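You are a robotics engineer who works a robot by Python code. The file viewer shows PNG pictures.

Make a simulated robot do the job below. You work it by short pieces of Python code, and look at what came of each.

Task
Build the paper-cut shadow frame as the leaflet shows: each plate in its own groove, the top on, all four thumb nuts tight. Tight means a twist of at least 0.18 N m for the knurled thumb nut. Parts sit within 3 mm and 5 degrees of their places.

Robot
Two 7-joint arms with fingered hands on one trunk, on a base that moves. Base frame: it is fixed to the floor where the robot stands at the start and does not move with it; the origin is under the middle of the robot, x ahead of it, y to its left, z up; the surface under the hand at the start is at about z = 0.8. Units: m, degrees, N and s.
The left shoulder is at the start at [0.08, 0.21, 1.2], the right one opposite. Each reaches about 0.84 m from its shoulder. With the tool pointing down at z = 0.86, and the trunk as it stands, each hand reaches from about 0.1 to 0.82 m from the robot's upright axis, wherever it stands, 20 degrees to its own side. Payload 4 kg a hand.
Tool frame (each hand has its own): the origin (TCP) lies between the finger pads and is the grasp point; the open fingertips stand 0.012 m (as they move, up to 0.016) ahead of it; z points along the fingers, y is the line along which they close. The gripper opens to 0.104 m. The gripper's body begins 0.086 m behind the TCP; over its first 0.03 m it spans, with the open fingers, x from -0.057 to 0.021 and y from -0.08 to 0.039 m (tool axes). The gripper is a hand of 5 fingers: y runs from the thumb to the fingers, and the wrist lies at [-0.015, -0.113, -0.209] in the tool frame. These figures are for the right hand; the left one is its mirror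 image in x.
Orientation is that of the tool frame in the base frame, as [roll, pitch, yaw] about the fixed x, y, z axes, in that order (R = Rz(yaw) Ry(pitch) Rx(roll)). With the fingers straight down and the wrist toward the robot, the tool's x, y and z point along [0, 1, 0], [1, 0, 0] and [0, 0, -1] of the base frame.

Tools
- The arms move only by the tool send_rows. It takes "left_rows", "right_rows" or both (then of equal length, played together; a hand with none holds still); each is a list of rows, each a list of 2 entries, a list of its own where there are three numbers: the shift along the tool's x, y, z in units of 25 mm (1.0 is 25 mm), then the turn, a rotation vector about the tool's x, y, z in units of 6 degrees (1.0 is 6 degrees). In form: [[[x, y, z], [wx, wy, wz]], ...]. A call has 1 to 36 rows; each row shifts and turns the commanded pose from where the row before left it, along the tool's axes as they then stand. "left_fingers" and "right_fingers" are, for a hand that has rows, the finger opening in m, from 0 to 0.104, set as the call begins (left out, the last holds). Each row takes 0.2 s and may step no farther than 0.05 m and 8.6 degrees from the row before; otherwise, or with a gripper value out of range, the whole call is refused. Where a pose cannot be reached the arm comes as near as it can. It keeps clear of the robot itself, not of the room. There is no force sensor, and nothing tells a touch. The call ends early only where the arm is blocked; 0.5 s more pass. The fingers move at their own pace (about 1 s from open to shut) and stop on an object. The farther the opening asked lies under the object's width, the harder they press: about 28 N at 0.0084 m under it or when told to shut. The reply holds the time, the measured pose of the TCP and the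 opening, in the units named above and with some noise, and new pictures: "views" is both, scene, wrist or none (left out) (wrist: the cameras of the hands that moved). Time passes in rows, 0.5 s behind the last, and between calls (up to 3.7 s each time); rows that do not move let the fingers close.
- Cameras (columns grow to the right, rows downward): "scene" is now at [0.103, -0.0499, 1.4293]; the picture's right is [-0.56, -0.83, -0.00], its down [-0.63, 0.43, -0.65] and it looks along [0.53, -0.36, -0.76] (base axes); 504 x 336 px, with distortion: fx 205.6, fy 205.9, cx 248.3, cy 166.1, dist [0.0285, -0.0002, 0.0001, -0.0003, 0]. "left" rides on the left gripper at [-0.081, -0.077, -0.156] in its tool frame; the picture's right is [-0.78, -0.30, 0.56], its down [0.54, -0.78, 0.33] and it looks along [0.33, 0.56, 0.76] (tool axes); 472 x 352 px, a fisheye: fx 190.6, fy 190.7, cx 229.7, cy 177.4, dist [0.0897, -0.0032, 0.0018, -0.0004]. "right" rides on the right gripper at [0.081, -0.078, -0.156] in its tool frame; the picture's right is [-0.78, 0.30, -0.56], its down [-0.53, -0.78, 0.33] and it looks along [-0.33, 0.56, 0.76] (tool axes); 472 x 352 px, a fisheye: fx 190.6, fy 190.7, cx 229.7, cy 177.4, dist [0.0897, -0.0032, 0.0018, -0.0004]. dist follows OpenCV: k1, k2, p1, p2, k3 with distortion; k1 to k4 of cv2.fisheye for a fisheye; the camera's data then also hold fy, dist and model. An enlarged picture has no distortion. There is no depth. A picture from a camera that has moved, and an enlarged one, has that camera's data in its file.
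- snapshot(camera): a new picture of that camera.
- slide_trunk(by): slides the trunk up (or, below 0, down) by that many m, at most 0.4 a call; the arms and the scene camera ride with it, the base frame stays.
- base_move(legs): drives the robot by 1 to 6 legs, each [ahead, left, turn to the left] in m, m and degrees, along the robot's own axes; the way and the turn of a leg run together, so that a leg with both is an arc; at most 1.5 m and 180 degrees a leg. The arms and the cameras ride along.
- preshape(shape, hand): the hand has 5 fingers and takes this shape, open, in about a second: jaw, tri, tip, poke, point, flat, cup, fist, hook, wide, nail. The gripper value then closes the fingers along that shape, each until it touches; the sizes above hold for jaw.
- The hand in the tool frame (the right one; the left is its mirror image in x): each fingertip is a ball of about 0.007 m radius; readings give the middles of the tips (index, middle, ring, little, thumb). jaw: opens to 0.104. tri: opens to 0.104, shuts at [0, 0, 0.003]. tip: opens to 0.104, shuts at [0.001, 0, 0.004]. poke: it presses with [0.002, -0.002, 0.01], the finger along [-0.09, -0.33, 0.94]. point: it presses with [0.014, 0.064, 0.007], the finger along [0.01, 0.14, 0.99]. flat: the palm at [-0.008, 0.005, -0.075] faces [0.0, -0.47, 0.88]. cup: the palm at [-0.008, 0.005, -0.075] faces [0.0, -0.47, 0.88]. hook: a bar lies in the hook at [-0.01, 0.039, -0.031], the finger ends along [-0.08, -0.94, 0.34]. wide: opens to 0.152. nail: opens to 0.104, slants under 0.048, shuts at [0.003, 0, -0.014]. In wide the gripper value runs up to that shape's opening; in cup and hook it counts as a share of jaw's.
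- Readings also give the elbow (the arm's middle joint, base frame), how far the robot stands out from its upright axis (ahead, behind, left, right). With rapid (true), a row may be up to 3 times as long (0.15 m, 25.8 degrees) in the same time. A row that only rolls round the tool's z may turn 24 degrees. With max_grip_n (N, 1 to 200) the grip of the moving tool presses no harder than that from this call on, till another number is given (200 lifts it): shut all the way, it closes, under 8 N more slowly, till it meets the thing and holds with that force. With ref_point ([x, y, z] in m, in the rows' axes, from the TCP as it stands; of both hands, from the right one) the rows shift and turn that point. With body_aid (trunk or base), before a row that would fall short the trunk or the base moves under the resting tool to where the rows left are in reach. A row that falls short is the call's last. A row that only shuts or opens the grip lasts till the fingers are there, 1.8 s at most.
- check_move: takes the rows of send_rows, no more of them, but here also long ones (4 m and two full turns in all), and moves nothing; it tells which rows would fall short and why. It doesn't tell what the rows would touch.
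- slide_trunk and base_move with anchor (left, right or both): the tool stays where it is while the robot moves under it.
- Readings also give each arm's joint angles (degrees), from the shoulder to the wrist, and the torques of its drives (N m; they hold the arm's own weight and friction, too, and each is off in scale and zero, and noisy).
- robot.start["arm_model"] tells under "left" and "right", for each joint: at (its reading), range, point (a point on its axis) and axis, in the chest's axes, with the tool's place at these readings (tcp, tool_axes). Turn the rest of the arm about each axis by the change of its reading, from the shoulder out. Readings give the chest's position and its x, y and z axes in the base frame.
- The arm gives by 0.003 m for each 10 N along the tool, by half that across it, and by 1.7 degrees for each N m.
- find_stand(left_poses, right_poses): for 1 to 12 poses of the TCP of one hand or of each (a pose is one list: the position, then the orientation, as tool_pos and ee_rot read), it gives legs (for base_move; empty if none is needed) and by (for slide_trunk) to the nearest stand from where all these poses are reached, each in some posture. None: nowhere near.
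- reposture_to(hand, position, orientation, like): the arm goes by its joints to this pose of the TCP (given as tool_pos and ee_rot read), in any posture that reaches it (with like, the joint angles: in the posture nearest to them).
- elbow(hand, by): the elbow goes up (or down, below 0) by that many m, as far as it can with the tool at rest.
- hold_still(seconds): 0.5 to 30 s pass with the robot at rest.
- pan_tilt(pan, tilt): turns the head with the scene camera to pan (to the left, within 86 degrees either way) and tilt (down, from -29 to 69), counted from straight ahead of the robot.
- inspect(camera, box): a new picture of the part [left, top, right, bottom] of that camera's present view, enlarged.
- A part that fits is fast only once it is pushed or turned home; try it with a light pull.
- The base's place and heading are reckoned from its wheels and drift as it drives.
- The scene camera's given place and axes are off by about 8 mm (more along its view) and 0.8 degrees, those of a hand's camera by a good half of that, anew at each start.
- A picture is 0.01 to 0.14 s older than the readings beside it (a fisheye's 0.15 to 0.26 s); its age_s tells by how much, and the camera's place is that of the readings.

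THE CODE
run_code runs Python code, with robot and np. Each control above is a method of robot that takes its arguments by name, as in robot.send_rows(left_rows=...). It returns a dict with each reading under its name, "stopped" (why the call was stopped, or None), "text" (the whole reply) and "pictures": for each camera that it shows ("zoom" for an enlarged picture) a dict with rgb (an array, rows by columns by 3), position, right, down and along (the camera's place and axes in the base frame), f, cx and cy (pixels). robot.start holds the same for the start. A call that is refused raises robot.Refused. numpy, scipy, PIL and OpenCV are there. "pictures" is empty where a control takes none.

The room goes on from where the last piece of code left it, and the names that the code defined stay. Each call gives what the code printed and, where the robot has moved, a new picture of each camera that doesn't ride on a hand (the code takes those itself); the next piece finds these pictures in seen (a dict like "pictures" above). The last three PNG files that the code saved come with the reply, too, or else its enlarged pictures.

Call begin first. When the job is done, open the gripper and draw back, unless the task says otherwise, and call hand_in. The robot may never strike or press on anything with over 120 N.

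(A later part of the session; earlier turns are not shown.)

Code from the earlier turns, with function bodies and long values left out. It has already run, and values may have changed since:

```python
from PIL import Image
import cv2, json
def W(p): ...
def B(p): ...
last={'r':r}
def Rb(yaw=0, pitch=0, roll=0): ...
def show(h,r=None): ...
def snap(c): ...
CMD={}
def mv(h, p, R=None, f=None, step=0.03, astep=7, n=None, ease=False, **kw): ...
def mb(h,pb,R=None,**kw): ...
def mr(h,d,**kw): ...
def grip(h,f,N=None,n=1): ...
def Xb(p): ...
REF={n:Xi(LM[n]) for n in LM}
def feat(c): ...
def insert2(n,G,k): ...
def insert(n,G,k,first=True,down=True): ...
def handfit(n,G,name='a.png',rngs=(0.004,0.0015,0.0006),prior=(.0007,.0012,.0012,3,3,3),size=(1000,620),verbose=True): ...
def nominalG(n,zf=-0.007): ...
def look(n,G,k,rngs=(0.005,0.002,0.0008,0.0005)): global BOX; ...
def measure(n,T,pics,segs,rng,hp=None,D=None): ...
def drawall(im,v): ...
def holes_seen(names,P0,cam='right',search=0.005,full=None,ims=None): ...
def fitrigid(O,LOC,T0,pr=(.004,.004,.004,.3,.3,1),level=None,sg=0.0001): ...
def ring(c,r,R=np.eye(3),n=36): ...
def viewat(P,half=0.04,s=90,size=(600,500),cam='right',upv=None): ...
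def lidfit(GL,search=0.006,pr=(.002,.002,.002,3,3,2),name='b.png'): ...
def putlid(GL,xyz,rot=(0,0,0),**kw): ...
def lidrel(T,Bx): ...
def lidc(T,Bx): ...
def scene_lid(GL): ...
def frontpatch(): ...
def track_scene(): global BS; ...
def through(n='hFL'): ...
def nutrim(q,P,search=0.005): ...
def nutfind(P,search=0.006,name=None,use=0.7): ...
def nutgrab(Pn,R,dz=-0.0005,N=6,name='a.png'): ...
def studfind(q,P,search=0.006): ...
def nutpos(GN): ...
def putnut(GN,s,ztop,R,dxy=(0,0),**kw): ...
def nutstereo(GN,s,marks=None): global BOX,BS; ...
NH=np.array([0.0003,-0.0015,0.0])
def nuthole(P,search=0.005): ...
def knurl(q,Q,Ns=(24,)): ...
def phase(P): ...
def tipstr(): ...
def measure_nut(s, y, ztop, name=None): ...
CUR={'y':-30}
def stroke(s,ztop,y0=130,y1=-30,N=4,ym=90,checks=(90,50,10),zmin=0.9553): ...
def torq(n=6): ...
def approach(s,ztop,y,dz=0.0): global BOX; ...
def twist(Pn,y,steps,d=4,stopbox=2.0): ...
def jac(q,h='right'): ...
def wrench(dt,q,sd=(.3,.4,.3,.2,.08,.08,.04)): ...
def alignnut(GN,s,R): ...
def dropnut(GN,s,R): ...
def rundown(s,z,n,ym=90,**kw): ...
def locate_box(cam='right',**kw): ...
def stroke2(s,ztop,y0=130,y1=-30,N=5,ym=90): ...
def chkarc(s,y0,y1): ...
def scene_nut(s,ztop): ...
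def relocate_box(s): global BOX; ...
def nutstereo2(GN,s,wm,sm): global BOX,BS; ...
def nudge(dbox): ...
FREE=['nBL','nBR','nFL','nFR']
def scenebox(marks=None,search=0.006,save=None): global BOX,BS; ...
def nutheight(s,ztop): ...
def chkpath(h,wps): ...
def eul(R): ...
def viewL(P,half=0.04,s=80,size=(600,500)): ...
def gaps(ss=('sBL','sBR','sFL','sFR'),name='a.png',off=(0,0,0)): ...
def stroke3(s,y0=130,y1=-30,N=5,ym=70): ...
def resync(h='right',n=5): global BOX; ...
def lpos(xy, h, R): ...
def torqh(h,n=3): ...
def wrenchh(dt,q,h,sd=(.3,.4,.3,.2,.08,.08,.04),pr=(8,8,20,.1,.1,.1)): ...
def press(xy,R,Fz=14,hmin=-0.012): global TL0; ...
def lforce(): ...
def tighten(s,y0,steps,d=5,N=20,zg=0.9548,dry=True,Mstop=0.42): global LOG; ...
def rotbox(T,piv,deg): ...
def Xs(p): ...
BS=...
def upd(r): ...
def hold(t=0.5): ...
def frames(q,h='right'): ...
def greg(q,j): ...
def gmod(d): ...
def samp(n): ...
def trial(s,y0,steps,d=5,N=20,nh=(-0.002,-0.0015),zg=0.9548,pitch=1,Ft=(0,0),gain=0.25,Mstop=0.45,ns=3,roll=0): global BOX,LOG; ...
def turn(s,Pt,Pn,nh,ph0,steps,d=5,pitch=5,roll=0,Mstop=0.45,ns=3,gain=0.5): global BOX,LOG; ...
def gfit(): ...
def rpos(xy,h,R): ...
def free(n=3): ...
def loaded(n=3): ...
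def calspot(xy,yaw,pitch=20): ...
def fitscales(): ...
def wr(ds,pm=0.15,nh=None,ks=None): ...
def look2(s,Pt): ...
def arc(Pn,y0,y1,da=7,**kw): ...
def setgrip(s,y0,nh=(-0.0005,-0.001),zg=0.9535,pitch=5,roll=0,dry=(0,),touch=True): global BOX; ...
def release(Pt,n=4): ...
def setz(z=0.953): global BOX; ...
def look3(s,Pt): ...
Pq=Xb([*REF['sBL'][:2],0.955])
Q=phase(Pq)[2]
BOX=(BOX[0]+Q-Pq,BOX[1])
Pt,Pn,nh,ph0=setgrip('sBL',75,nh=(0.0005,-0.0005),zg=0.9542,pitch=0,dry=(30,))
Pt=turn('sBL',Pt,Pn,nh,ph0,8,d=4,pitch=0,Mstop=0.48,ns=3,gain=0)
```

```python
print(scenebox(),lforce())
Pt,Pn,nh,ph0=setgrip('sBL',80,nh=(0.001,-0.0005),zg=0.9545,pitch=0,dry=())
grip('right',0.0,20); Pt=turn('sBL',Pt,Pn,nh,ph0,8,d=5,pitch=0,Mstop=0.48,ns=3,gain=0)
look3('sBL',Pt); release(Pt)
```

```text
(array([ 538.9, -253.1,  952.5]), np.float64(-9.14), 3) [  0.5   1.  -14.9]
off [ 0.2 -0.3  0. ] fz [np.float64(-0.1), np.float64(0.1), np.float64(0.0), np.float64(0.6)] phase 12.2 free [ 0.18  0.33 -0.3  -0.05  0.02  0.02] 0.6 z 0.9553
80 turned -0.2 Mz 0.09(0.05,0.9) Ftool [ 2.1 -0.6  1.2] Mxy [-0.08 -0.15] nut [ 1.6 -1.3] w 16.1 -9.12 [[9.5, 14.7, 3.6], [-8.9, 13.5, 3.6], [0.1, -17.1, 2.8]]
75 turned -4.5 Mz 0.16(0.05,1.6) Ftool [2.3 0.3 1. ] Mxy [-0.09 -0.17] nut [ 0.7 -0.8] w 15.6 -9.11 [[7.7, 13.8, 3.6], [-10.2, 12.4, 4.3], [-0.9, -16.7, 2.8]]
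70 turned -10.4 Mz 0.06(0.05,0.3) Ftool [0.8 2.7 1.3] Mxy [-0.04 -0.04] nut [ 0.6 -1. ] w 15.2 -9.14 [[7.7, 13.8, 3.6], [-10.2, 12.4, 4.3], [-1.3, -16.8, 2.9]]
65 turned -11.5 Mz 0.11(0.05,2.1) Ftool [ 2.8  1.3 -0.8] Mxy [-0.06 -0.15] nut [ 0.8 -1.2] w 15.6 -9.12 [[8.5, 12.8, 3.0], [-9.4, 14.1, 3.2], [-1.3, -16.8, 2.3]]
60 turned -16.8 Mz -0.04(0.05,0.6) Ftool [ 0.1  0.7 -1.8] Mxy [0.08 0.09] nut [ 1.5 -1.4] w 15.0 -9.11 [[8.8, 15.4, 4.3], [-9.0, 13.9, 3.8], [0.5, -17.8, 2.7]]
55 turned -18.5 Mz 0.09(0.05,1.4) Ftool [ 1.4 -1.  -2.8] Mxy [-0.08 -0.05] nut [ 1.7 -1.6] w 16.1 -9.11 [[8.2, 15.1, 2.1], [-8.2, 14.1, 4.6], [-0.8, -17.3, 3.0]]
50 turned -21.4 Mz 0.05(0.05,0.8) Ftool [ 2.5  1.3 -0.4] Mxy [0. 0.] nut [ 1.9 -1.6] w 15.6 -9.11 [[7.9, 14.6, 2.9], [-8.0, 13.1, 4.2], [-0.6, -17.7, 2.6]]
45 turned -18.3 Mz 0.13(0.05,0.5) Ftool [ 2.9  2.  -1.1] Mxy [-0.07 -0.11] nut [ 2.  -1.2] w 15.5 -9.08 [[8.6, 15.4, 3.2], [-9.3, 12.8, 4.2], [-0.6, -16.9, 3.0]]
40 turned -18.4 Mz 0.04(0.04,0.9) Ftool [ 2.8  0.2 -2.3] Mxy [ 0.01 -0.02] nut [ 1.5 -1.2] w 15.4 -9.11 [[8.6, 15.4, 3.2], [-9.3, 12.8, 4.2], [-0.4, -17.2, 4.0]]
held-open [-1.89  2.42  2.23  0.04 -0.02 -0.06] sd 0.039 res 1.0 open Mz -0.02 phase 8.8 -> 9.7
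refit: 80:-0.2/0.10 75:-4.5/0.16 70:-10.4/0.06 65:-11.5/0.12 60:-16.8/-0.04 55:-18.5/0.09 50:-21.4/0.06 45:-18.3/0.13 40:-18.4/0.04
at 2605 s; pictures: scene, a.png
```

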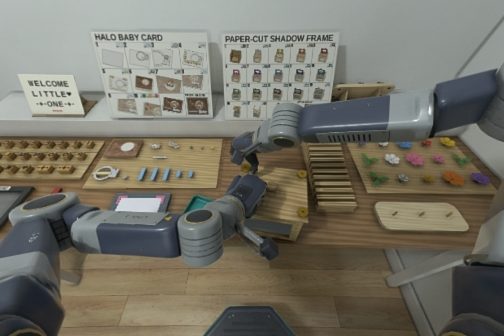

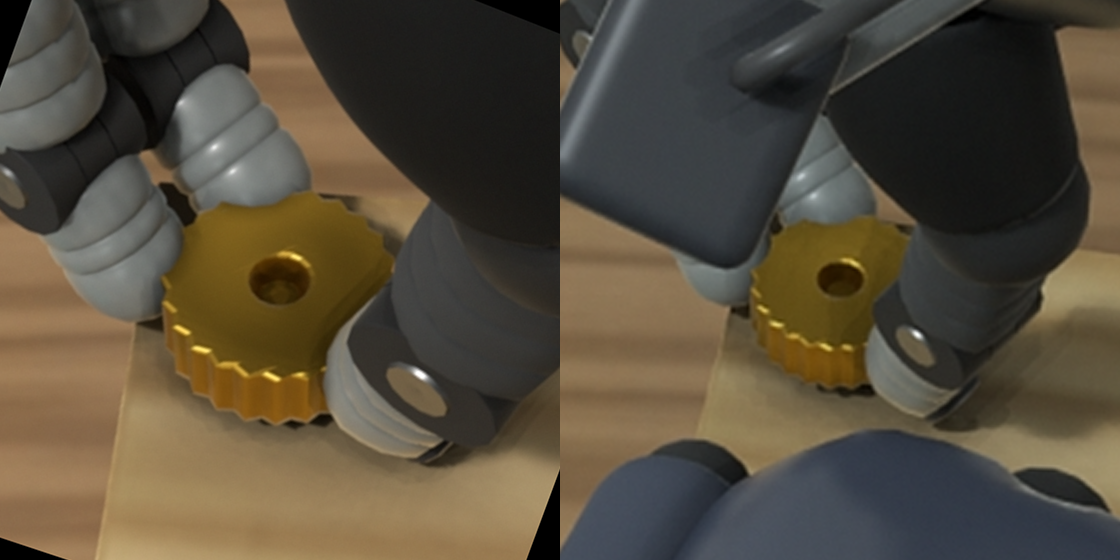

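```python
mr('right',[0,0,0.03],step=0.008); arc(Xb([0.06,0.082,0.995]),CUR['y'],85); CUR['y']=85
mr('left',[0,0,0.02],step=0.004); mr('left',[0,0,0.03],step=0.01); resync('left',3)
RS=Rb(-62,58)
chkpath('left',[([0.51,-0.08,1.01],Rb(-50,30)),([0.52,-0.03,0.99],Rb(-62,50)),([0.53,-0.03,0.93],RS)])
mb('left',[0.51,-0.08,1.01],Rb(-50,30),step=0.02); mb('left',[0.52,-0.03,0.99],Rb(-62,50),step=0.02); mb('left',[0.53,-0.03,0.93],RS,step=0.015); hold(); show('left'); print(B(np.array(snap('left')['position'])),scenebox())
BOX0=BOX; BOX=BS; gaps(); BOX=BOX0
```

```text
resync [ 0.8 -0.9  1.2] [ 0.03  0.28 -0.2 ]
5 every row is in reach
left fingertips at the last pose, as now bent (base frame): [[0.472, -0.243, 0.928], [0.48, -0.198, 0.951], [0.495, -0.188, 0.952], [0.507, -0.181, 0.954], [0.465, -0.204, 0.948]]
left t=2619 bench [ 0.5298 -0.0278  0.9296] roll,pitch,yaw [ -0.8  57.9 -61.7] w 0.0 q [75.9, 77.9, -133.9, 92.9, 29.9, 55.5, 29.7] elb [0.24  0.317 1.142] stop None
[0.3778 0.0865 0.9467] (array([ 539.1, -253.1,  952.4]), np.float64(-9.14), 4)
at 2619 s; pictures: scene, a.png
```

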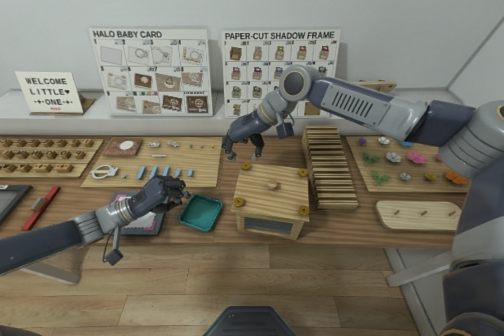

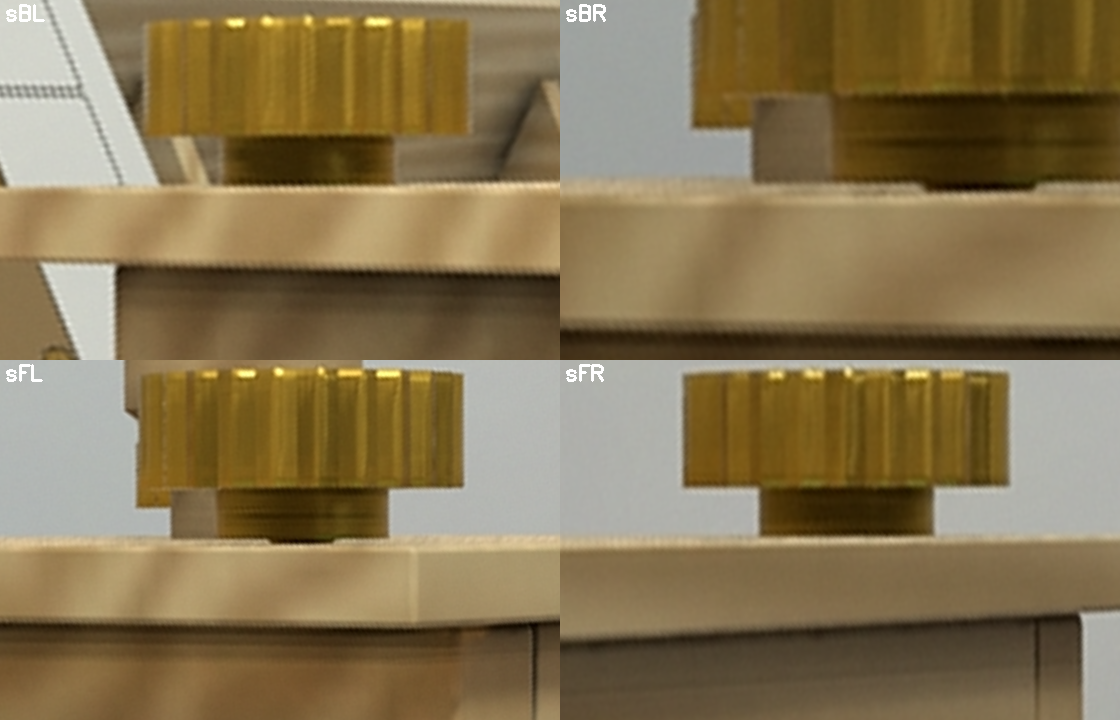

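```python
REF['nFL'][2]=0.9554; REF['nBL'][2]=0.955
resync(); setz(); Bx,sim,O=locate_box(names=FREE,force=('nBL',))
if len(O)>=3: BOX=Bx
P=approach('sFL',0.9554,70,dz=0.002); print(relocate_box('sFL'),B(Xb([0,0,.9524])))
stroke3('sFL',y0=115,y1=-5)
BOX0=BOX; BOX=BS; gaps(('sBL','sFL')); BOX=BOX0
```

```text
resync [ 2.3  0.4 -0.7] [-0.35  0.19 -0.1 ]
 box right at [ 539.6 -254.1  953.3] [ 0.    0.01 -9.14] nBL:0.00 nFL:0.00
 approach: marks 0 nut off [0.6 0.3 0. ] rim 12.71
['nFL'] [ 0.5395 -0.2519  0.9531]
[[9.2, 11.1, 3.5], [-8.6, 13.8, 3.8], [-0.8, -20.6, 3.1]] off [ 0.4 -2.4  0. ] | box [ 539.2 -253.1] -9.12 2 ['nFL'] top 955.07
at 2644 s; pictures: scene, b.png, a.png
```

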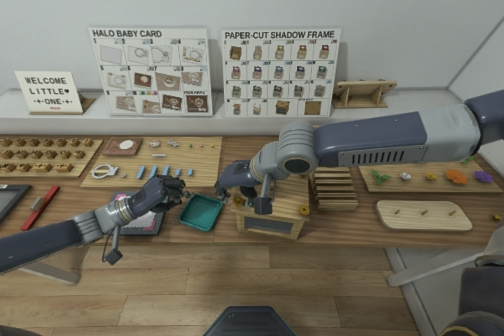

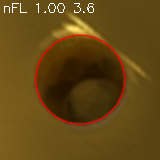

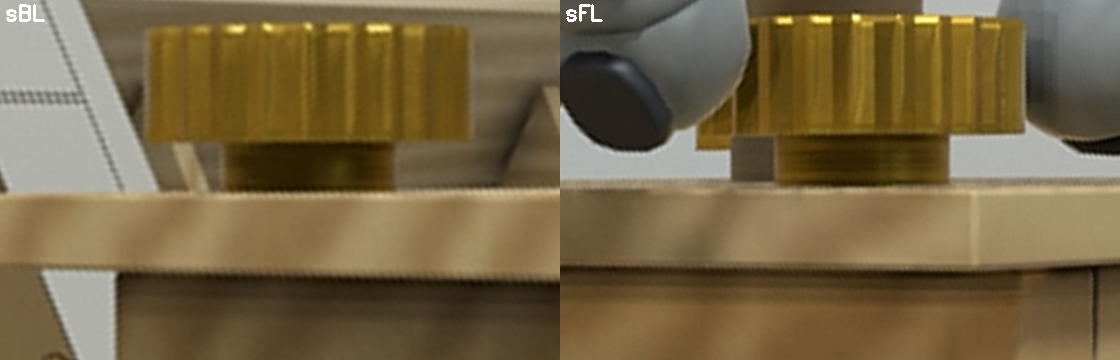

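```python
REF['nFL'][2]=0.955
mr('right',[0,0,0.04],step=0.01); mv('right',Xb([-0.07,-0.07,1.01]),Rb(80,1),step=0.02); CUR['y']=80; print(scenebox())
RP=Rb(-100,22); xy=(0.043,0.04)
chkpath('left',[([0.54,-0.05,1.01],Rb(-75,40)),(B(lpos(xy,0.045,RP)),RP),(B(lpos(xy,-0.011,RP)),RP)])
```

```text
(array([ 539.1, -253. ,  952.5]), np.float64(-9.1), 3)
6 every row is in reach
left fingertips at the last pose, as now bent (base frame): [[0.452, -0.432, 0.937], [0.475, -0.419, 0.981], [0.491, -0.423, 0.987], [0.504, -0.427, 0.992], [0.46, -0.413, 0.976]]
at 2647 s; pictures: scene, 7394_zoom.png, 7395_zoom.png, 7396_zoom.png
```

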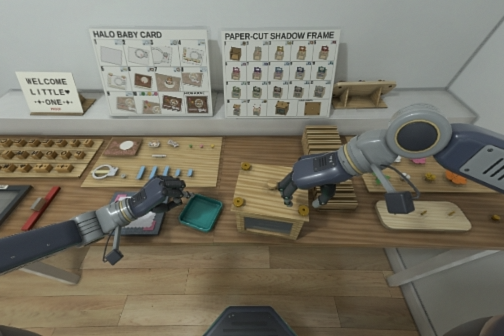

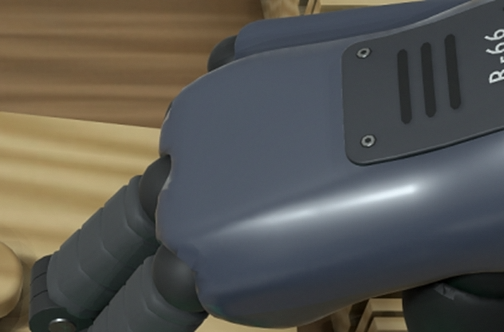

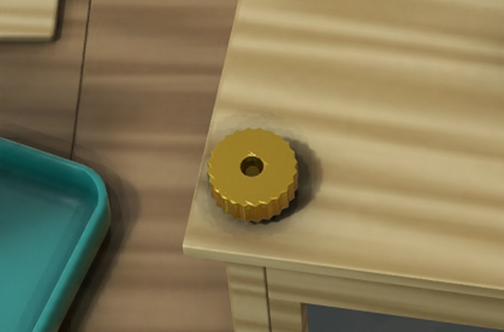

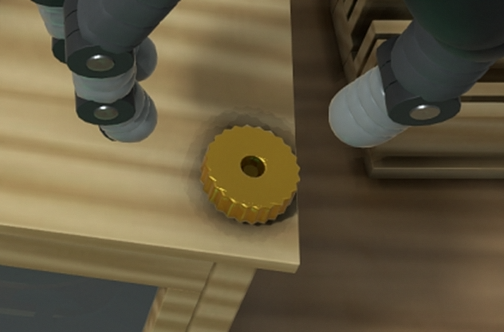

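```python
mb('left',[0.54,-0.05,1.01],Rb(-75,40),step=0.02); mv('left',lpos(xy,0.045,RP),RP,step=0.02); mv('left',lpos(xy,0.008,RP),RP,step=0.008); hold(); show('left')
im,v=viewat(Xs([0.02,0.04,0.97]),0.12,100,(700,600),'scene'); i2,v=viewL(Xs([0.05,0.06,0.955]),0.06,130,(600,600)); Image.fromarray(np.hstack([im,i2])).save('a.png')
```

```text
left t=2655 bench [ 0.5892 -0.2123  0.9586] roll,pitch,yaw [  -0.2   22.  -100.3] w 0.0 q [24.5, 97.1, -117.3, 71.6, -5.7, 51.9, 83.7] elb [0.445 0.165 1.233] stop None
at 2655 s; pictures: scene, a.png
```

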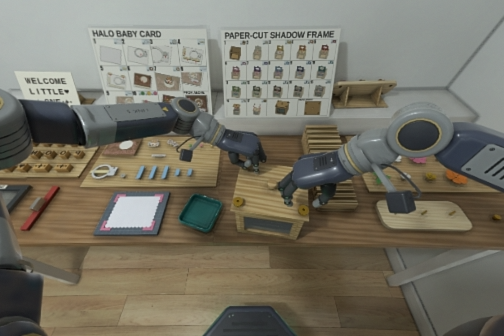

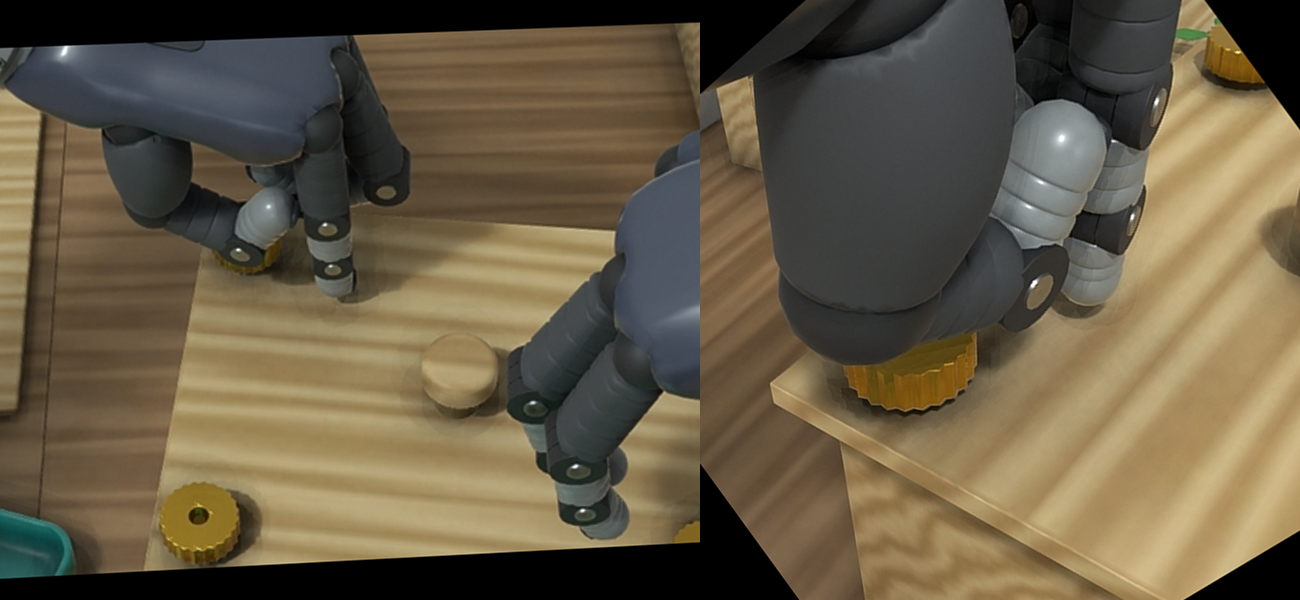

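```python
xy=(0.041,0.033); hP=press(xy,RP,Fz=17,hmin=-0.014)
Pq=Xb([*REF['sFL'][:2],0.954])
chkpath('right',[(B(Xb([-0.085,0.0,1.01])),Rb(75,1)),(B(Xb([-0.075,0.082,1.0])),Rb(75,1)),(B(Pq+[0,0,0.02]),Rb(75,1))]+[(B(Pq),Rb(y,0)) for y in (100,85,70,55,40)])
```

```text
h 1 F [ 0.1 -0.5 -2.5] z read -1.2 tip [-2.2  1.   3.5]
 h -1 F [ 0.5  0.3 -5.8] z read 0.5 tip [-2.3  0.5  3.4]
 h -3 F [-0.2 -0.1 -7.8] z read 3.1 tip [-2.2 -1.   2.7]
 h -5 F [  0.1  -2.8 -11. ] z read 5.1 tip [-2.   1.8  4. ]
!! off [-0.7  1.2  6.8] 0.5 None
 h -7 F [  1.6  -4.8 -13.6] z read 6.8 tip [-1.7  3.1  3.5]
!! off [-0.7  1.7  8.6] 0.5 None
 h -9 F [ -0.   -5.6 -17.9] z read 8.6 tip [-1.7  3.1  3.5]
10 every row is in reach
right fingertips at the last pose, as now bent (base frame): [[0.41, -0.331, 0.951], [0.416, -0.348, 0.951], [0.386, -0.373, 1.01], [0.388, -0.384, 1.017], [0.358, -0.356, 0.952]]
at 2668 s; pictures: scene
```

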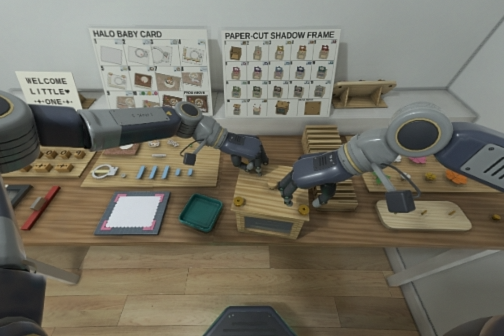

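```python
mv('right',Xb([-0.095,0.0,1.0]),Rb(75,1),step=0.015); mv('right',Xb([-0.085,0.082,0.99]),Rb(75,1),step=0.012); mv('right',Xb([-0.075,0.082,0.975]),Rb(75,1),step=0.005); CUR['y']=75; resync(); print(lforce())
p=snap('left'); p2=snap('right'); Image.fromarray(np.hstack([cv2.resize(p['rgb'],(805,600)),cv2.resize(p2['rgb'],(805,600))])).save('a.png')
```

```text
resync [-0.4 -0.7  1.2] [-0.09  0.2  -0.1 ]
[ -0.4  -5.  -17.8]
at 2677 s; pictures: scene, a.png
```

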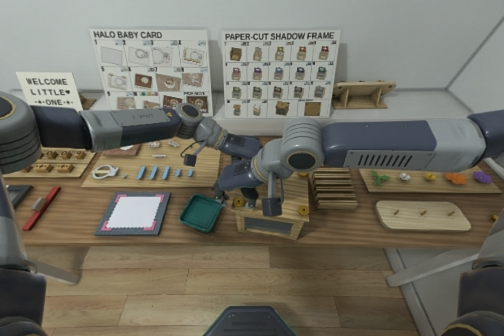

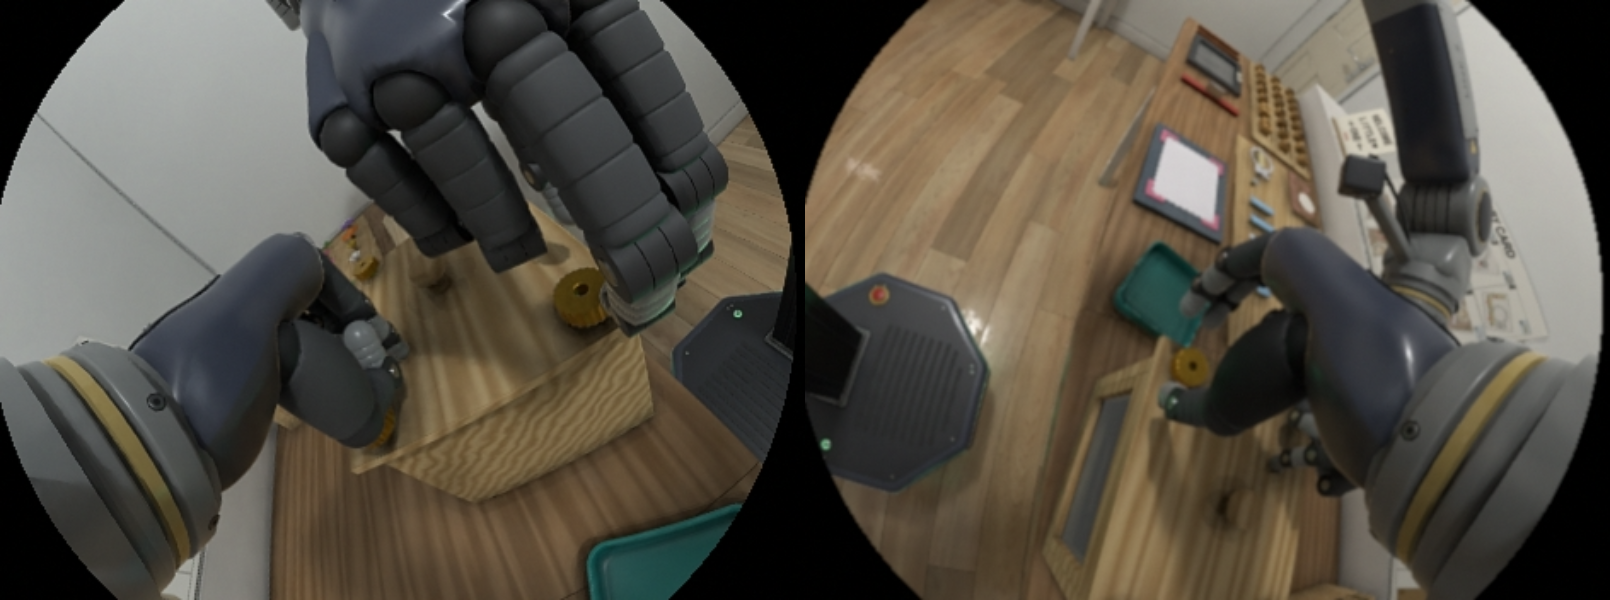

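```python
setz(); Pq=Xb([*REF['sFL'][:2],0.955]); mv('right',Pq+[0,0,0.015]-Rb(75,1)@NH,Rb(75,1),step=0.004); hold(); Q=phase(Pq)[2]; BOX=(BOX[0]+Q-Pq,BOX[1]); print(np.round(B(Q-Pq)*1000,1),scenebox())
Pt,Pn,nh,ph0=setgrip('sFL',85,nh=(0.0003,-0.001),zg=0.9542,pitch=1,dry=(20,40))
grip('right',0.0,20); Pt=turn('sFL',Pt,Pn,nh,ph0,9,d=5,pitch=1,Mstop=0.48,ns=3,gain=0)
look2('sFL',Pt); release(Pt)
```

```text
[0.8 0.9 0. ] (array([ 539.1, -253.2,  952.6]), np.float64(-9.17), 3)
touch, up 2.1
off [0.6 0.3 0. ] fz [np.float64(-0.5), np.float64(0.1), np.float64(-0.1), np.float64(-5.9)] phase 6.0 free [ 0.27  0.36 -0.15 -0.04  0.05  0.03] 1.1 z 0.9558
85 turned -0.5 Mz 0.06(0.05,0.7) Ftool [-0.4 -0.3 -0.2] Mxy [ 0.05 -0.05] nut [ 0.2 -1.2] w 17.0 -9.21 [[8.7, 13.3, 3.5], [-8.1, 14.9, 3.6], [1.5, -17.9, 1.6]]
80 turned -6.8 Mz 0.02(0.05,0.8) Ftool [ 0.3 -2.6 -0.5] Mxy [0.02 0.02] nut [-0.9 -0.3] w 17.4 -9.18 [[7.8, 12.8, 3.2], [-9.8, 15.4, 4.1], [1.7, -15.3, 1.8]]
75 turned -8.7 Mz -0.03(0.05,0.4) Ftool [ 0.  -2.1  0.6] Mxy [0.02 0.06] nut [-1.2 -0.8] w 16.5 -9.16 [[9.4, 12.6, 4.3], [-9.1, 14.4, 3.8], [-0.1, -17.1, 1.7]]
70 turned -14.3 Mz 0.11(0.05,1.5) Ftool [-1.5 -3.4  0.3] Mxy [-0.03 -0.08] nut [-0.8 -0.5] w 16.6 -9.14 [[7.7, 13.1, 4.2], [-8.5, 14.4, 3.1], [-0.1, -17.1, 1.7]]
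65 turned -19.3 Mz 0.11(0.05,0.2) Ftool [-1.7 -3.7 -1.8] Mxy [-0.01 -0.07] nut [-0.6 -0.6] w 16.6 -9.19 [[7.7, 13.1, 4.2], [-8.5, 14.4, 3.1], [0.8, -16.4, 2.1]]
60 turned -24.1 Mz 0.08(0.05,1.5) Ftool [-2.4 -1.9 -1.4] Mxy [ 0.14 -0.06] nut [-0.6 -0.6] w 16.5 -9.19 [[7.7, 13.1, 4.2], [-8.5, 14.4, 3.1], [0.1, -17.9, 1.7]]
55 turned -28.9 Mz 0.08(0.05,2.1) Ftool [-3.  -2.1 -0.5] Mxy [ 0.03 -0.03] nut [-0.6 -0.6] w 16.5 -9.15 [[7.7, 13.1, 4.2], [-8.5, 14.4, 3.1], [0.1, -17.9, 1.7]]
50 turned -33.5 Mz 0.12(0.04,1.0) Ftool [-2.5 -2.7 -1.8] Mxy [ 0.03 -0.08] nut [-0.6 -0.6] w 16.4 -9.17 [[7.7, 13.1, 4.2], [-8.5, 14.4, 3.1], [0.1, -17.9, 1.7]]
45 turned -38.4 Mz 0.08(0.04,1.1) Ftool [-2.1 -3.4 -2.2] Mxy [ 0.05 -0.04] nut [-0.7 -0.6] w 16.4 -9.17 [[7.7, 13.1, 4.2], [-8.3, 16.2, 3.7], [0.1, -17.9, 1.7]]
40 turned -43.5 Mz 0.07(0.05,2.1) Ftool [-3.3 -4.3 -0.8] Mxy [ 0.12 -0.08] nut [-0.5 -0.5] w 15.7 -9.17 [[7.7, 13.1, 4.2], [-8.3, 16.2, 3.7], [0.1, -17.9, 1.7]]
held-open [-1.89 -5.16 -0.09 -0.02 -0.13 -0.13] sd 0.042 res 1.6 open Mz 0.01 phase 7.6 -> 7.6
refit: 85:-0.5/0.06 80:-6.8/0.01 75:-8.7/-0.03 70:-14.3/0.11 65:-19.3/0.11 60:-24.1/0.08 55:-28.9/0.08 50:-33.5/0.12 45:-38.4/0.08 40:-43.5/0.07
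at 2729 s; pictures: scene, a.png
```

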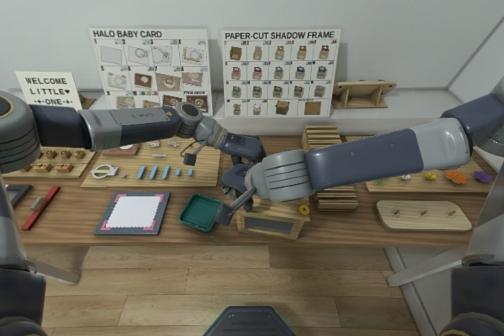

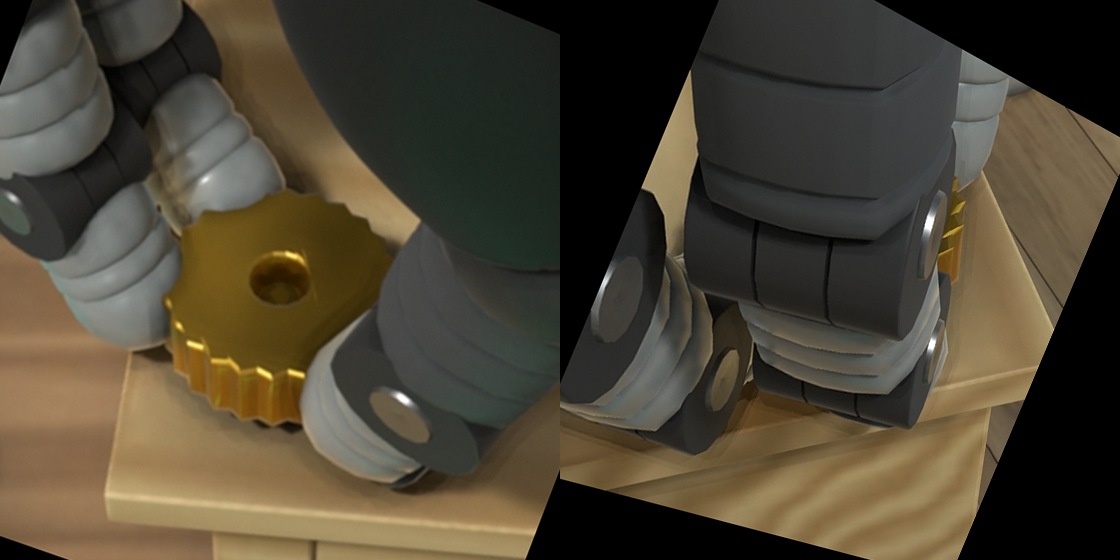

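```python
print(scenebox(),lforce())
Pt,Pn,nh,ph0=setgrip('sFL',95,nh=(0.0003,-0.0005),zg=0.9542,pitch=1,dry=())
grip('right',0.0,20); Pt=turn('sFL',Pt,Pn,nh,ph0,11,d=5,pitch=1,Mstop=0.48,ns=3,gain=0)
look3('sFL',Pt); release(Pt)
```

```text
(array([ 539. , -253.5,  952.6]), np.float64(-9.17), 1) [ -0.6  -4.5 -17.4]
off [ 0.6 -0.9  0. ] fz [np.float64(-0.1), np.float64(0.1), np.float64(-0.3), np.float64(0.0)] phase 7.5 free [-0.64  0.17 -2.09  0.13 -0.15 -0.11] 1.0 z 0.9554
95 turned 1.3 Mz -0.06(0.05,1.6) Ftool [-1.4 -0.9  0.2] Mxy [0.04 0.09] nut [-0.3 -0.7] w 17.3 -9.18 [[9.6, 12.5, 4.0], [-9.5, 15.5, 4.2], [0.3, -17.9, 1.3]]
90 turned -0.5 Mz 0.03(0.05,1.0) Ftool [ 0.7 -1.9  0.3] Mxy [0.02 0.02] nut [-0.7 -1. ] w 16.9 -9.17 [[9.6, 12.5, 4.0], [-7.9, 15.3, 4.8], [-1.3, -18.3, 1.5]]
85 turned -5.3 Mz 0.01(0.05,2.2) Ftool [ 1.9 -1.7 -2.1] Mxy [-0.02 -0.01] nut [-1.1 -1.2] w 16.3 -9.17 [[8.6, 11.8, 4.3], [-9.4, 15.0, 3.9], [-0.3, -18.3, 2.0]]
80 turned -10.9 Mz 0.01(0.05,1.4) Ftool [ 2.  -3.6 -0.2] Mxy [-0.12 -0.03] nut [-1.5 -0.7] w 15.0 -9.18 [[9.1, 13.2, 4.1], [-10.2, 15.1, 4.0], [-0.1, -17.7, 2.0]]
75 turned -14.7 Mz -0.05(0.05,0.9) Ftool [ 0.2 -3.1 -0.8] Mxy [0.13 0.11] nut [-1.6 -0.7] w 15.7 -9.14 [[7.5, 11.5, 3.8], [-7.8, 14.9, 4.7], [-0.1, -17.7, 2.0]]
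70 turned -18.8 Mz 0.17(0.05,0.8) Ftool [-0.5 -3.4 -2.5] Mxy [ 0.1  -0.16] nut [-1.4 -0.8] w 15.3 -9.15 [[7.5, 11.5, 3.8], [-8.8, 15.3, 5.2], [-0.1, -17.7, 2.0]]
65 turned -22.1 Mz -0.00(0.05,1.3) Ftool [-0.4 -4.  -4.9] Mxy [0.02 0.06] nut [-1.2 -0.8] w 15.7 -9.19 [[8.5, 10.8, 4.1], [-8.6, 14.5, 4.4], [-0.6, -17.2, 2.2]]
60 turned -27.0 Mz 0.07(0.05,2.6) Ftool [ 0.1 -5.  -0.8] Mxy [ 0.1  -0.02] nut [-0.8 -0.6] w 15.3 -9.12 [[8.5, 10.8, 4.1], [-6.9, 14.7, 4.4], [1.5, -17.0, 2.0]]
55 turned -23.6 Mz 0.06(0.05,0.8) Ftool [-0.7 -5.5  2.7] Mxy [-0.04  0.08] nut [ 1.2 -1.7] w 13.7 -9.12 [[7.5, 6.2, 1.2], [-9.9, 12.2, 2.6], [4.9, -11.0, 0.6]]
stop
held-open [  3.49  -1.99 -19.38   0.03   0.04  -0.08] sd 0.049 res 0.8 open Mz 0.00 phase 12.8 -> 11.7
refit: 95:1.3/-0.06 90:-0.5/0.03 85:-5.3/0.01 80:-10.9/0.01 75:-14.7/-0.05 70:-18.8/0.17 65:-22.1/-0.00 60:-27.0/0.07 55:-23.6/0.05
at 2771 s; pictures: scene, a.png
```

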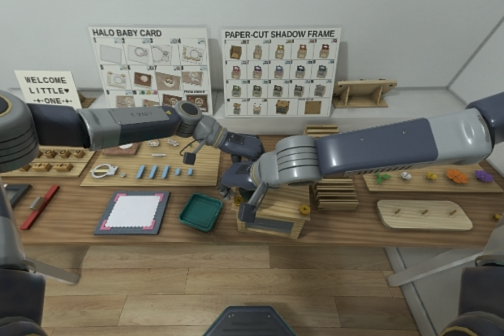

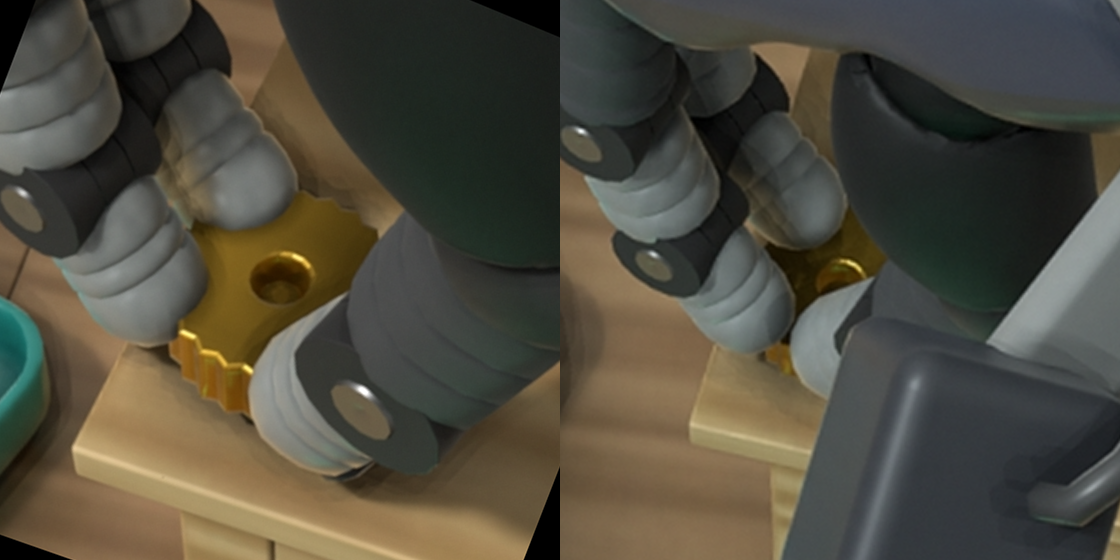

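```python
def setgrip2(s,y0,nh=(0.0,-0.001),pitch=1,fo=0.031,ztry=0.9535):
    global BOX
    nh=np.array([*nh,0]); Pt=Xb([*REF[s][:2],0.955])
    arc(Pt+[0,0,0.008],CUR['y'],y0,f=0.042); CUR['y']=y0; resync(n=4); setz(); Pt=Xb([*REF[s][:2],0.955]); R=Rb(y0,pitch)
    for i in range(2):
        ph0,amp,Q,q=phase(Pt); off=Q-Pt; assert np.linalg.norm(off)<0.006,off
        BOX=(BOX[0]+off,BOX[1]); Pt=Pt+off; mv('right',Pt+[0,0,0.005]-R@nh,R,step=0.002); samp(2)
    gfit(); grip('right',fo,n=3); fz=[]
    for z in np.arange(0.957,ztry-0.0031,-0.001):
        Pn=Pt+[0,0,z-0.955]; mv('right',Pn-R@nh,R,step=0.002); ds=samp(1); ds[0]['bad']=True; f=wr(ds)[0][2]; fz.append(float(round(f,1)))
        if f<-1.8: break
    Pn=Pn+[0,0,0.0003-0.0002*f]; mv('right',Pn-R@nh,R,step=0.002); ds=samp(1); ds[0]['bad']=True; ph0,amp,Q,q=phase(Pt)
    print('fz',fz,'z cmd %.4f'%Pn[2],'phase %.1f'%ph0,'nut',np.round((R.T@(Q-CMD['right'][0]))[:2]*1000,1),'free',np.round(wr(ds)[0],1),tipstr())
    return Q,Pn,nh,ph0
def turn2(s,Pt,Pn,nh,ph0,steps,d=5,pitch=1,Mstop=0.45,ns=2,Fz=1.0,gx=0.0):
    global LOG
    LOG=[]; php=ph0; tot=0; y=CUR['y']; b0=scenebox(); R=Rb(y,pitch); Pn=Pn.copy()
    for i in range(steps+1):
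        if i: y-=d; R=Rb(y,pitch); mv('right',Pn-R@nh,R,astep=2.5); CUR['y']=y
        ds=samp(ns); ph,amp,Q,q=phase(Pt); ih=R.T@(Q-CMD['right'][0]); w,sd,res=wr(ds,nh=ih*[1,1,0]+[0,0,0.004])
        exp=-d*0.7 if i else 0; dph=(ph-php-exp+7.5)%15-7.5+exp; tot+=dph; php=ph; b=scenebox()
        F=R.T@W(w[:3]); M=R.T@W(w[3:]); LOG.append((y,tot,w,ds)); tp=np.array(last['r']['right_fingertips'])
        print('%d turned %.1f(%.2f) Mz %.2f(%.1f) Ftool'%(y,tot,amp,-w[5],res),np.round(F,1),'Mxy',np.round(M[:2],2),'nut',np.round(ih[:2]*1000,1),b[1],tipstr())
        if np.linalg.norm(Q-Pt)<0.003: Pt=Q
        Pn=Pn-R@np.clip(np.array([gx*F[0],0.15*F[1],0.15*(F[2]-Fz)]),-0.6,0.6)/1000
        if abs(b[1]-b0[1])>1.0 or np.linalg.norm((b[0]-b0[0])[:2])>3 or -w[5]>Mstop or np.hypot(*F[:2])>8 or tp[1][1]<0.009 or tp[0][1]<0.008 or tp[4][1]>-0.014: print('stop'); break
    return Pt
print(scenebox(),lforce())
Pt,Pn,nh,ph0=setgrip2('sFL',90)
grip('right',0.0,18); Pt=turn2('sFL',Pt,Pn,nh,ph0,10)
look3('sFL',Pt); release(Pt)
```

```text
(array([ 538.6, -254.1,  952.6]), np.float64(-9.02), 2) [  0.3  -5.7 -16.8]
 resync [-2.8  0.5 -1. ] [-0.18  0.08 -0.05]
fz [-0.3, -0.1, -0.4, -3.1] z cmd 0.9555 phase 11.5 nut [ 1.1 -1.2] free [-0.   0.2 -0.9  0.   0.1 -0. ] [[8.9, 22.0, 3.3], [-9.2, 22.9, 4.3], [-0.1, -23.3, 3.3]]
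90 turned -0.1(0.05) Mz 0.08(2.3) Ftool [-1.1  1.8  0.2] Mxy [-0.01 -0.13] nut [ 0.5 -0.6] -9.04 [[8.9, 12.8, 3.7], [-7.5, 15.3, 3.8], [0.9, -16.5, 2.5]]
85 turned -1.9(0.05) Mz -0.07(1.1) Ftool [-2.   0.7 -0.3] Mxy [0.11 0.16] nut [-0.1 -0.5] -9.04 [[8.9, 12.8, 3.7], [-9.2, 15.0, 3.8], [0.0, -17.3, 2.7]]
80 turned -6.5(0.04) Mz 0.08(1.3) Ftool [-1.5  0.2 -1.7] Mxy [ 0.02 -0.05] nut [ 0.1 -0.6] -9.07 [[8.9, 12.8, 3.7], [-9.2, 15.0, 3.8], [0.0, -17.3, 2.7]]
75 turned -8.7(0.04) Mz -0.03(2.6) Ftool [1.  0.  2.6] Mxy [0.09 0.1 ] nut [ 0.2 -0.4] -8.99 [[10.0, 12.4, 3.8], [-9.2, 15.0, 3.8], [-2.0, -17.1, 2.6]]
70 turned -10.9(0.04) Mz -0.03(2.0) Ftool [-0.2 -0.   3.8] Mxy [-0.06  0.2 ] nut [-0.4 -0.6] -9.05 [[8.3, 13.0, 3.7], [-10.2, 14.2, 4.1], [-1.4, -16.9, 2.8]]
65 turned -18.7(0.05) Mz 0.15(0.6) Ftool [ 0.8 -1.1  1.4] Mxy [-0.1  -0.07] nut [ 0.1 -0.8] -9.07 [[7.5, 13.2, 4.8], [-9.1, 14.7, 4.0], [1.0, -16.7, 3.2]]
60 turned -20.8(0.05) Mz 0.13(0.2) Ftool [-0.7  0.7  3.5] Mxy [ 0.01 -0.03] nut [-0.2 -0.7] -9.05 [[7.5, 13.2, 4.8], [-9.1, 14.7, 4.0], [0.3, -16.7, 2.6]]
55 turned -23.1(0.03) Mz -0.02(1.8) Ftool [-1.9  0.7  1.3] Mxy [0.   0.05] nut [ 0.4 -0.1] -8.99 [[8.1, 11.2, 4.8], [-9.9, 11.5, 3.0], [1.6, -14.8, 2.6]]
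50 turned -23.8(0.03) Mz 0.10(0.3) Ftool [-1.2  2.7  1.1] Mxy [-0.   -0.06] nut [ 0.  -0.2] -9.03 [[8.9, 9.9, 3.1], [-9.9, 11.5, 3.0], [-0.1, -14.6, 2.1]]
45 turned -28.4(0.01) Mz -0.05(2.8) Ftool [ 1.7 12.3 18.5] Mxy [-0.29  0.  ] nut [3.2 1.5] -9.04 [[10.0, 12.2, 5.9], [-10.3, 14.6, 6.5], [-1.9, -12.4, 1.2]]
stop
held-open [ 5.09  4.55 -9.55  0.25 -0.17  0.06] sd 0.038 res 1.9 open Mz -0.04 phase 12.7 -> 13.2
refit: 90:-0.1/0.08 85:-1.9/-0.07 80:-6.5/0.08 75:-8.7/-0.03 70:-10.9/-0.03 65:-18.7/0.14 60:-20.8/0.12 55:-23.1/-0.03 50:-23.8/0.10 45:-28.4/-0.02
at 2811 s; pictures: scene, a.png
```

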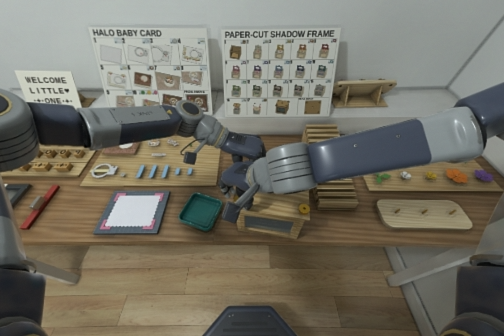

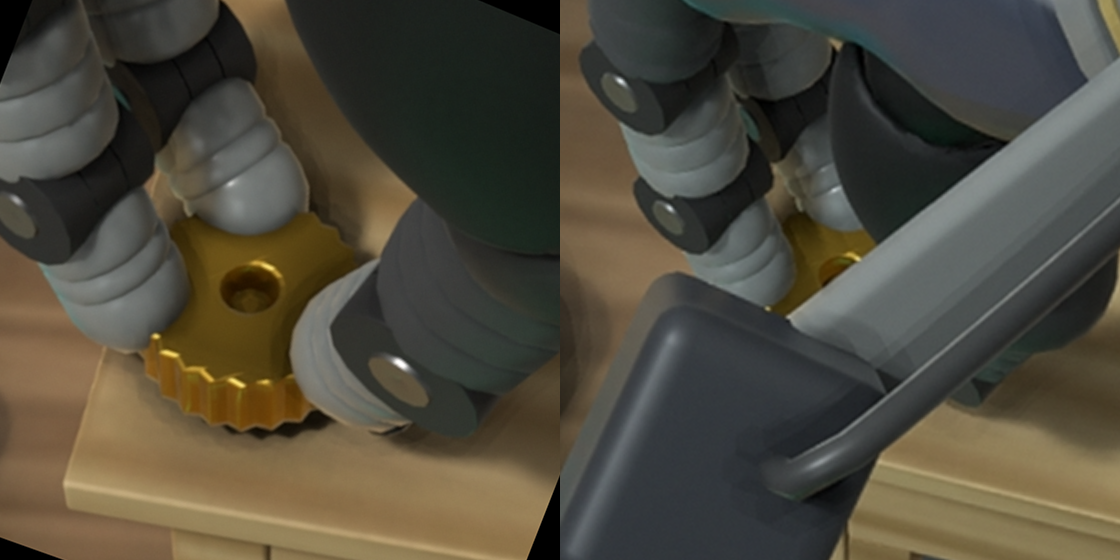

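```python
for y,tot,w,ds in LOG: print(y,[np.round((d['t']-gmod(d))[4:],2).tolist() for d in ds])
print(scenebox(),lforce())
Pq=Xb([*REF['sFL'][:2],0.962]); chkpath('right',[(B(Pq),Rb(y,5)) for y in (35,20,5)]+[(B(Pq)-[0,0,0.008],Rb(y,5)) for y in (5,-10,-25,-35)])
```

```text
90 [[-0.2, 0.56, -0.01], [-0.17, 0.51, -0.06]]
85 [[-0.21, 0.16, -0.04], [-0.2, 0.18, -0.02]]
80 [[-0.22, 0.3, -0.01], [-0.26, 0.3, 0.0]]
75 [[0.28, -0.44, 0.0], [0.19, -0.32, 0.1]]
70 [[0.16, -0.44, 0.03], [0.13, -0.28, 0.09]]
65 [[0.15, -0.24, 0.11], [0.12, -0.27, 0.08]]
60 [[-0.02, -0.39, 0.05], [-0.04, -0.39, 0.04]]
55 [[-0.18, -0.25, -0.09], [-0.26, -0.35, -0.04]]
50 [[-0.39, -0.07, 0.03], [-0.39, -0.1, 0.03]]
45 [[-0.47, 0.54, 0.02], [-0.61, 0.41, 0.01]]
(array([ 538. , -253.6,  952.6]), np.float64(-9.04), 1) [  7.4  -3.3 -19.8]
7 every row is in reach
right fingertips at the last pose, as now bent (base frame): [[0.406, -0.366, 0.952], [0.391, -0.376, 0.953], [0.357, -0.348, 1.008], [0.346, -0.355, 1.015], [0.369, -0.323, 0.948]]
at 2812 s; pictures: scene, 7935_zoom.png, 7936_zoom.png, 7937_zoom.png
```

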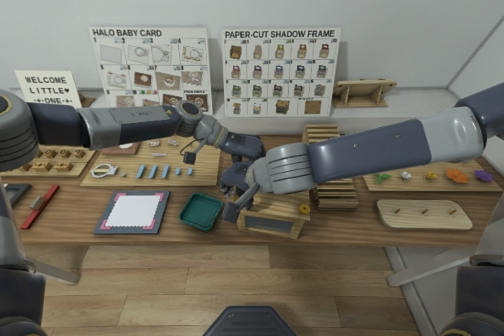

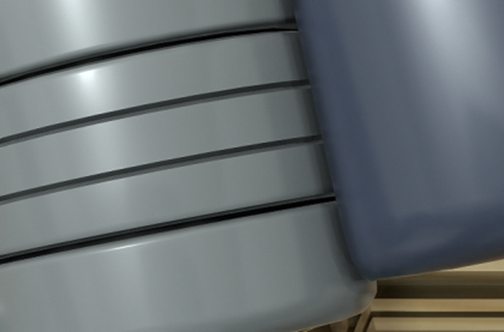

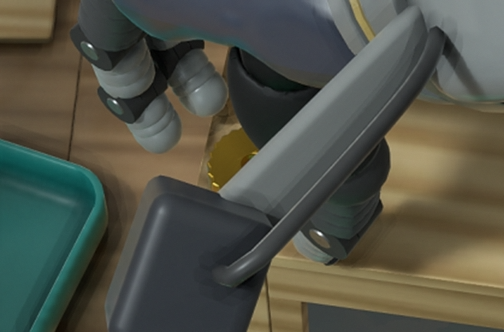

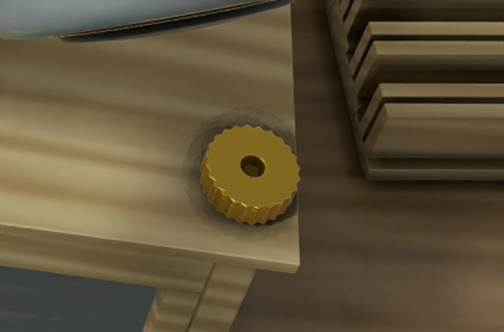

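```python
mr('right',[0,0,0.004],step=0.002); print('right free',np.round(wr(samp(2))[0],1))
Pt,Pn,nh,ph0=setgrip2('sFL',8,pitch=5)
grip('right',0.0,22); Pt=turn2('sFL',Pt,Pn,nh,ph0,8,d=4,pitch=5,Fz=1.0,ns=3)
look2('sFL',Pt); release(Pt); print(lforce())
```

```text
right free [-0.1  0.3 -0.4 -0.  -0.1 -0. ]
 resync [ 1.5  0.5 -2.1] [-0.31  0.29 -0.  ]
fz [0.1, 0.0, -0.2, 0.4, -0.9, -2.9] z cmd 0.9535 phase 13.1 nut [ 1.4 -1.2] free [ 0.4  0.7 -2.7 -0.  -0.3 -0.1] [[9.4, 22.4, 3.7], [-8.5, 22.4, 4.1], [-0.6, -23.5, 2.3]]
8 turned -0.7(0.03) Mz -0.12(0.8) Ftool [-1.2  2.8  1.5] Mxy [-0.13 -0.09] nut [ 0.7 -0.3] -9.04 [[8.9, 14.2, 4.4], [-9.0, 16.1, 3.7], [-0.2, -20.9, 2.8]]
4 turned -0.3(0.04) Mz -0.14(0.5) Ftool [-1.   3.7  2.2] Mxy [-0.05 -0.05] nut [ 0.2 -0.4] -9.04 [[9.3, 13.0, 4.5], [-8.8, 14.9, 3.9], [-2.2, -21.7, 3.4]]
0 turned 0.5(0.04) Mz -0.05(1.4) Ftool [-0.1  1.1  3.4] Mxy [-0.22  0.02] nut [ 1.2 -0.7] -9.04 [[8.8, 13.8, 3.7], [-8.4, 14.3, 3.8], [0.3, -19.6, 3.3]]
-4 turned 0.1(0.02) Mz 0.02(2.8) Ftool [ 2.8 -0.2  7.5] Mxy [ 0.17 -0.11] nut [ 3.2 -3.7] -9.04 [[11.8, 10.8, 4.9], [-6.2, 14.3, 7.1], [-2.2, -18.3, 6.2]]
-8 turned 1.2(0.01) Mz 0.05(2.3) Ftool [ 2.1 -1.2  6.2] Mxy [-0.15 -0.15] nut [ 2.8 -2.1] -9.04 [[11.5, 11.4, 6.7], [-7.5, 14.4, 6.7], [-4.6, -18.2, 4.9]]
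-12 turned -2.4(0.01) Mz 0.04(3.0) Ftool [-7.7 -6.4  5.9] Mxy [0.04 0.02] nut [-1.4 -4.8] -9.04 [[6.3, -2.0, 1.3], [-9.9, 5.3, 4.4], [0.6, 21.0, -8.8]]
stop
held-open [-10.38  -2.14  -5.28   0.16   0.11   0.04] sd 0.059 res 2.8 open Mz -0.01 phase 10.6 -> 8.8
refit: 8:-0.7/-0.13 4:-0.3/-0.15 0:0.5/-0.07 -4:0.1/0.00 -8:1.2/0.02 -12:-2.4/-0.01
[  0.2  -5.4 -16.3]
at 2867 s; pictures: scene, a.png
```

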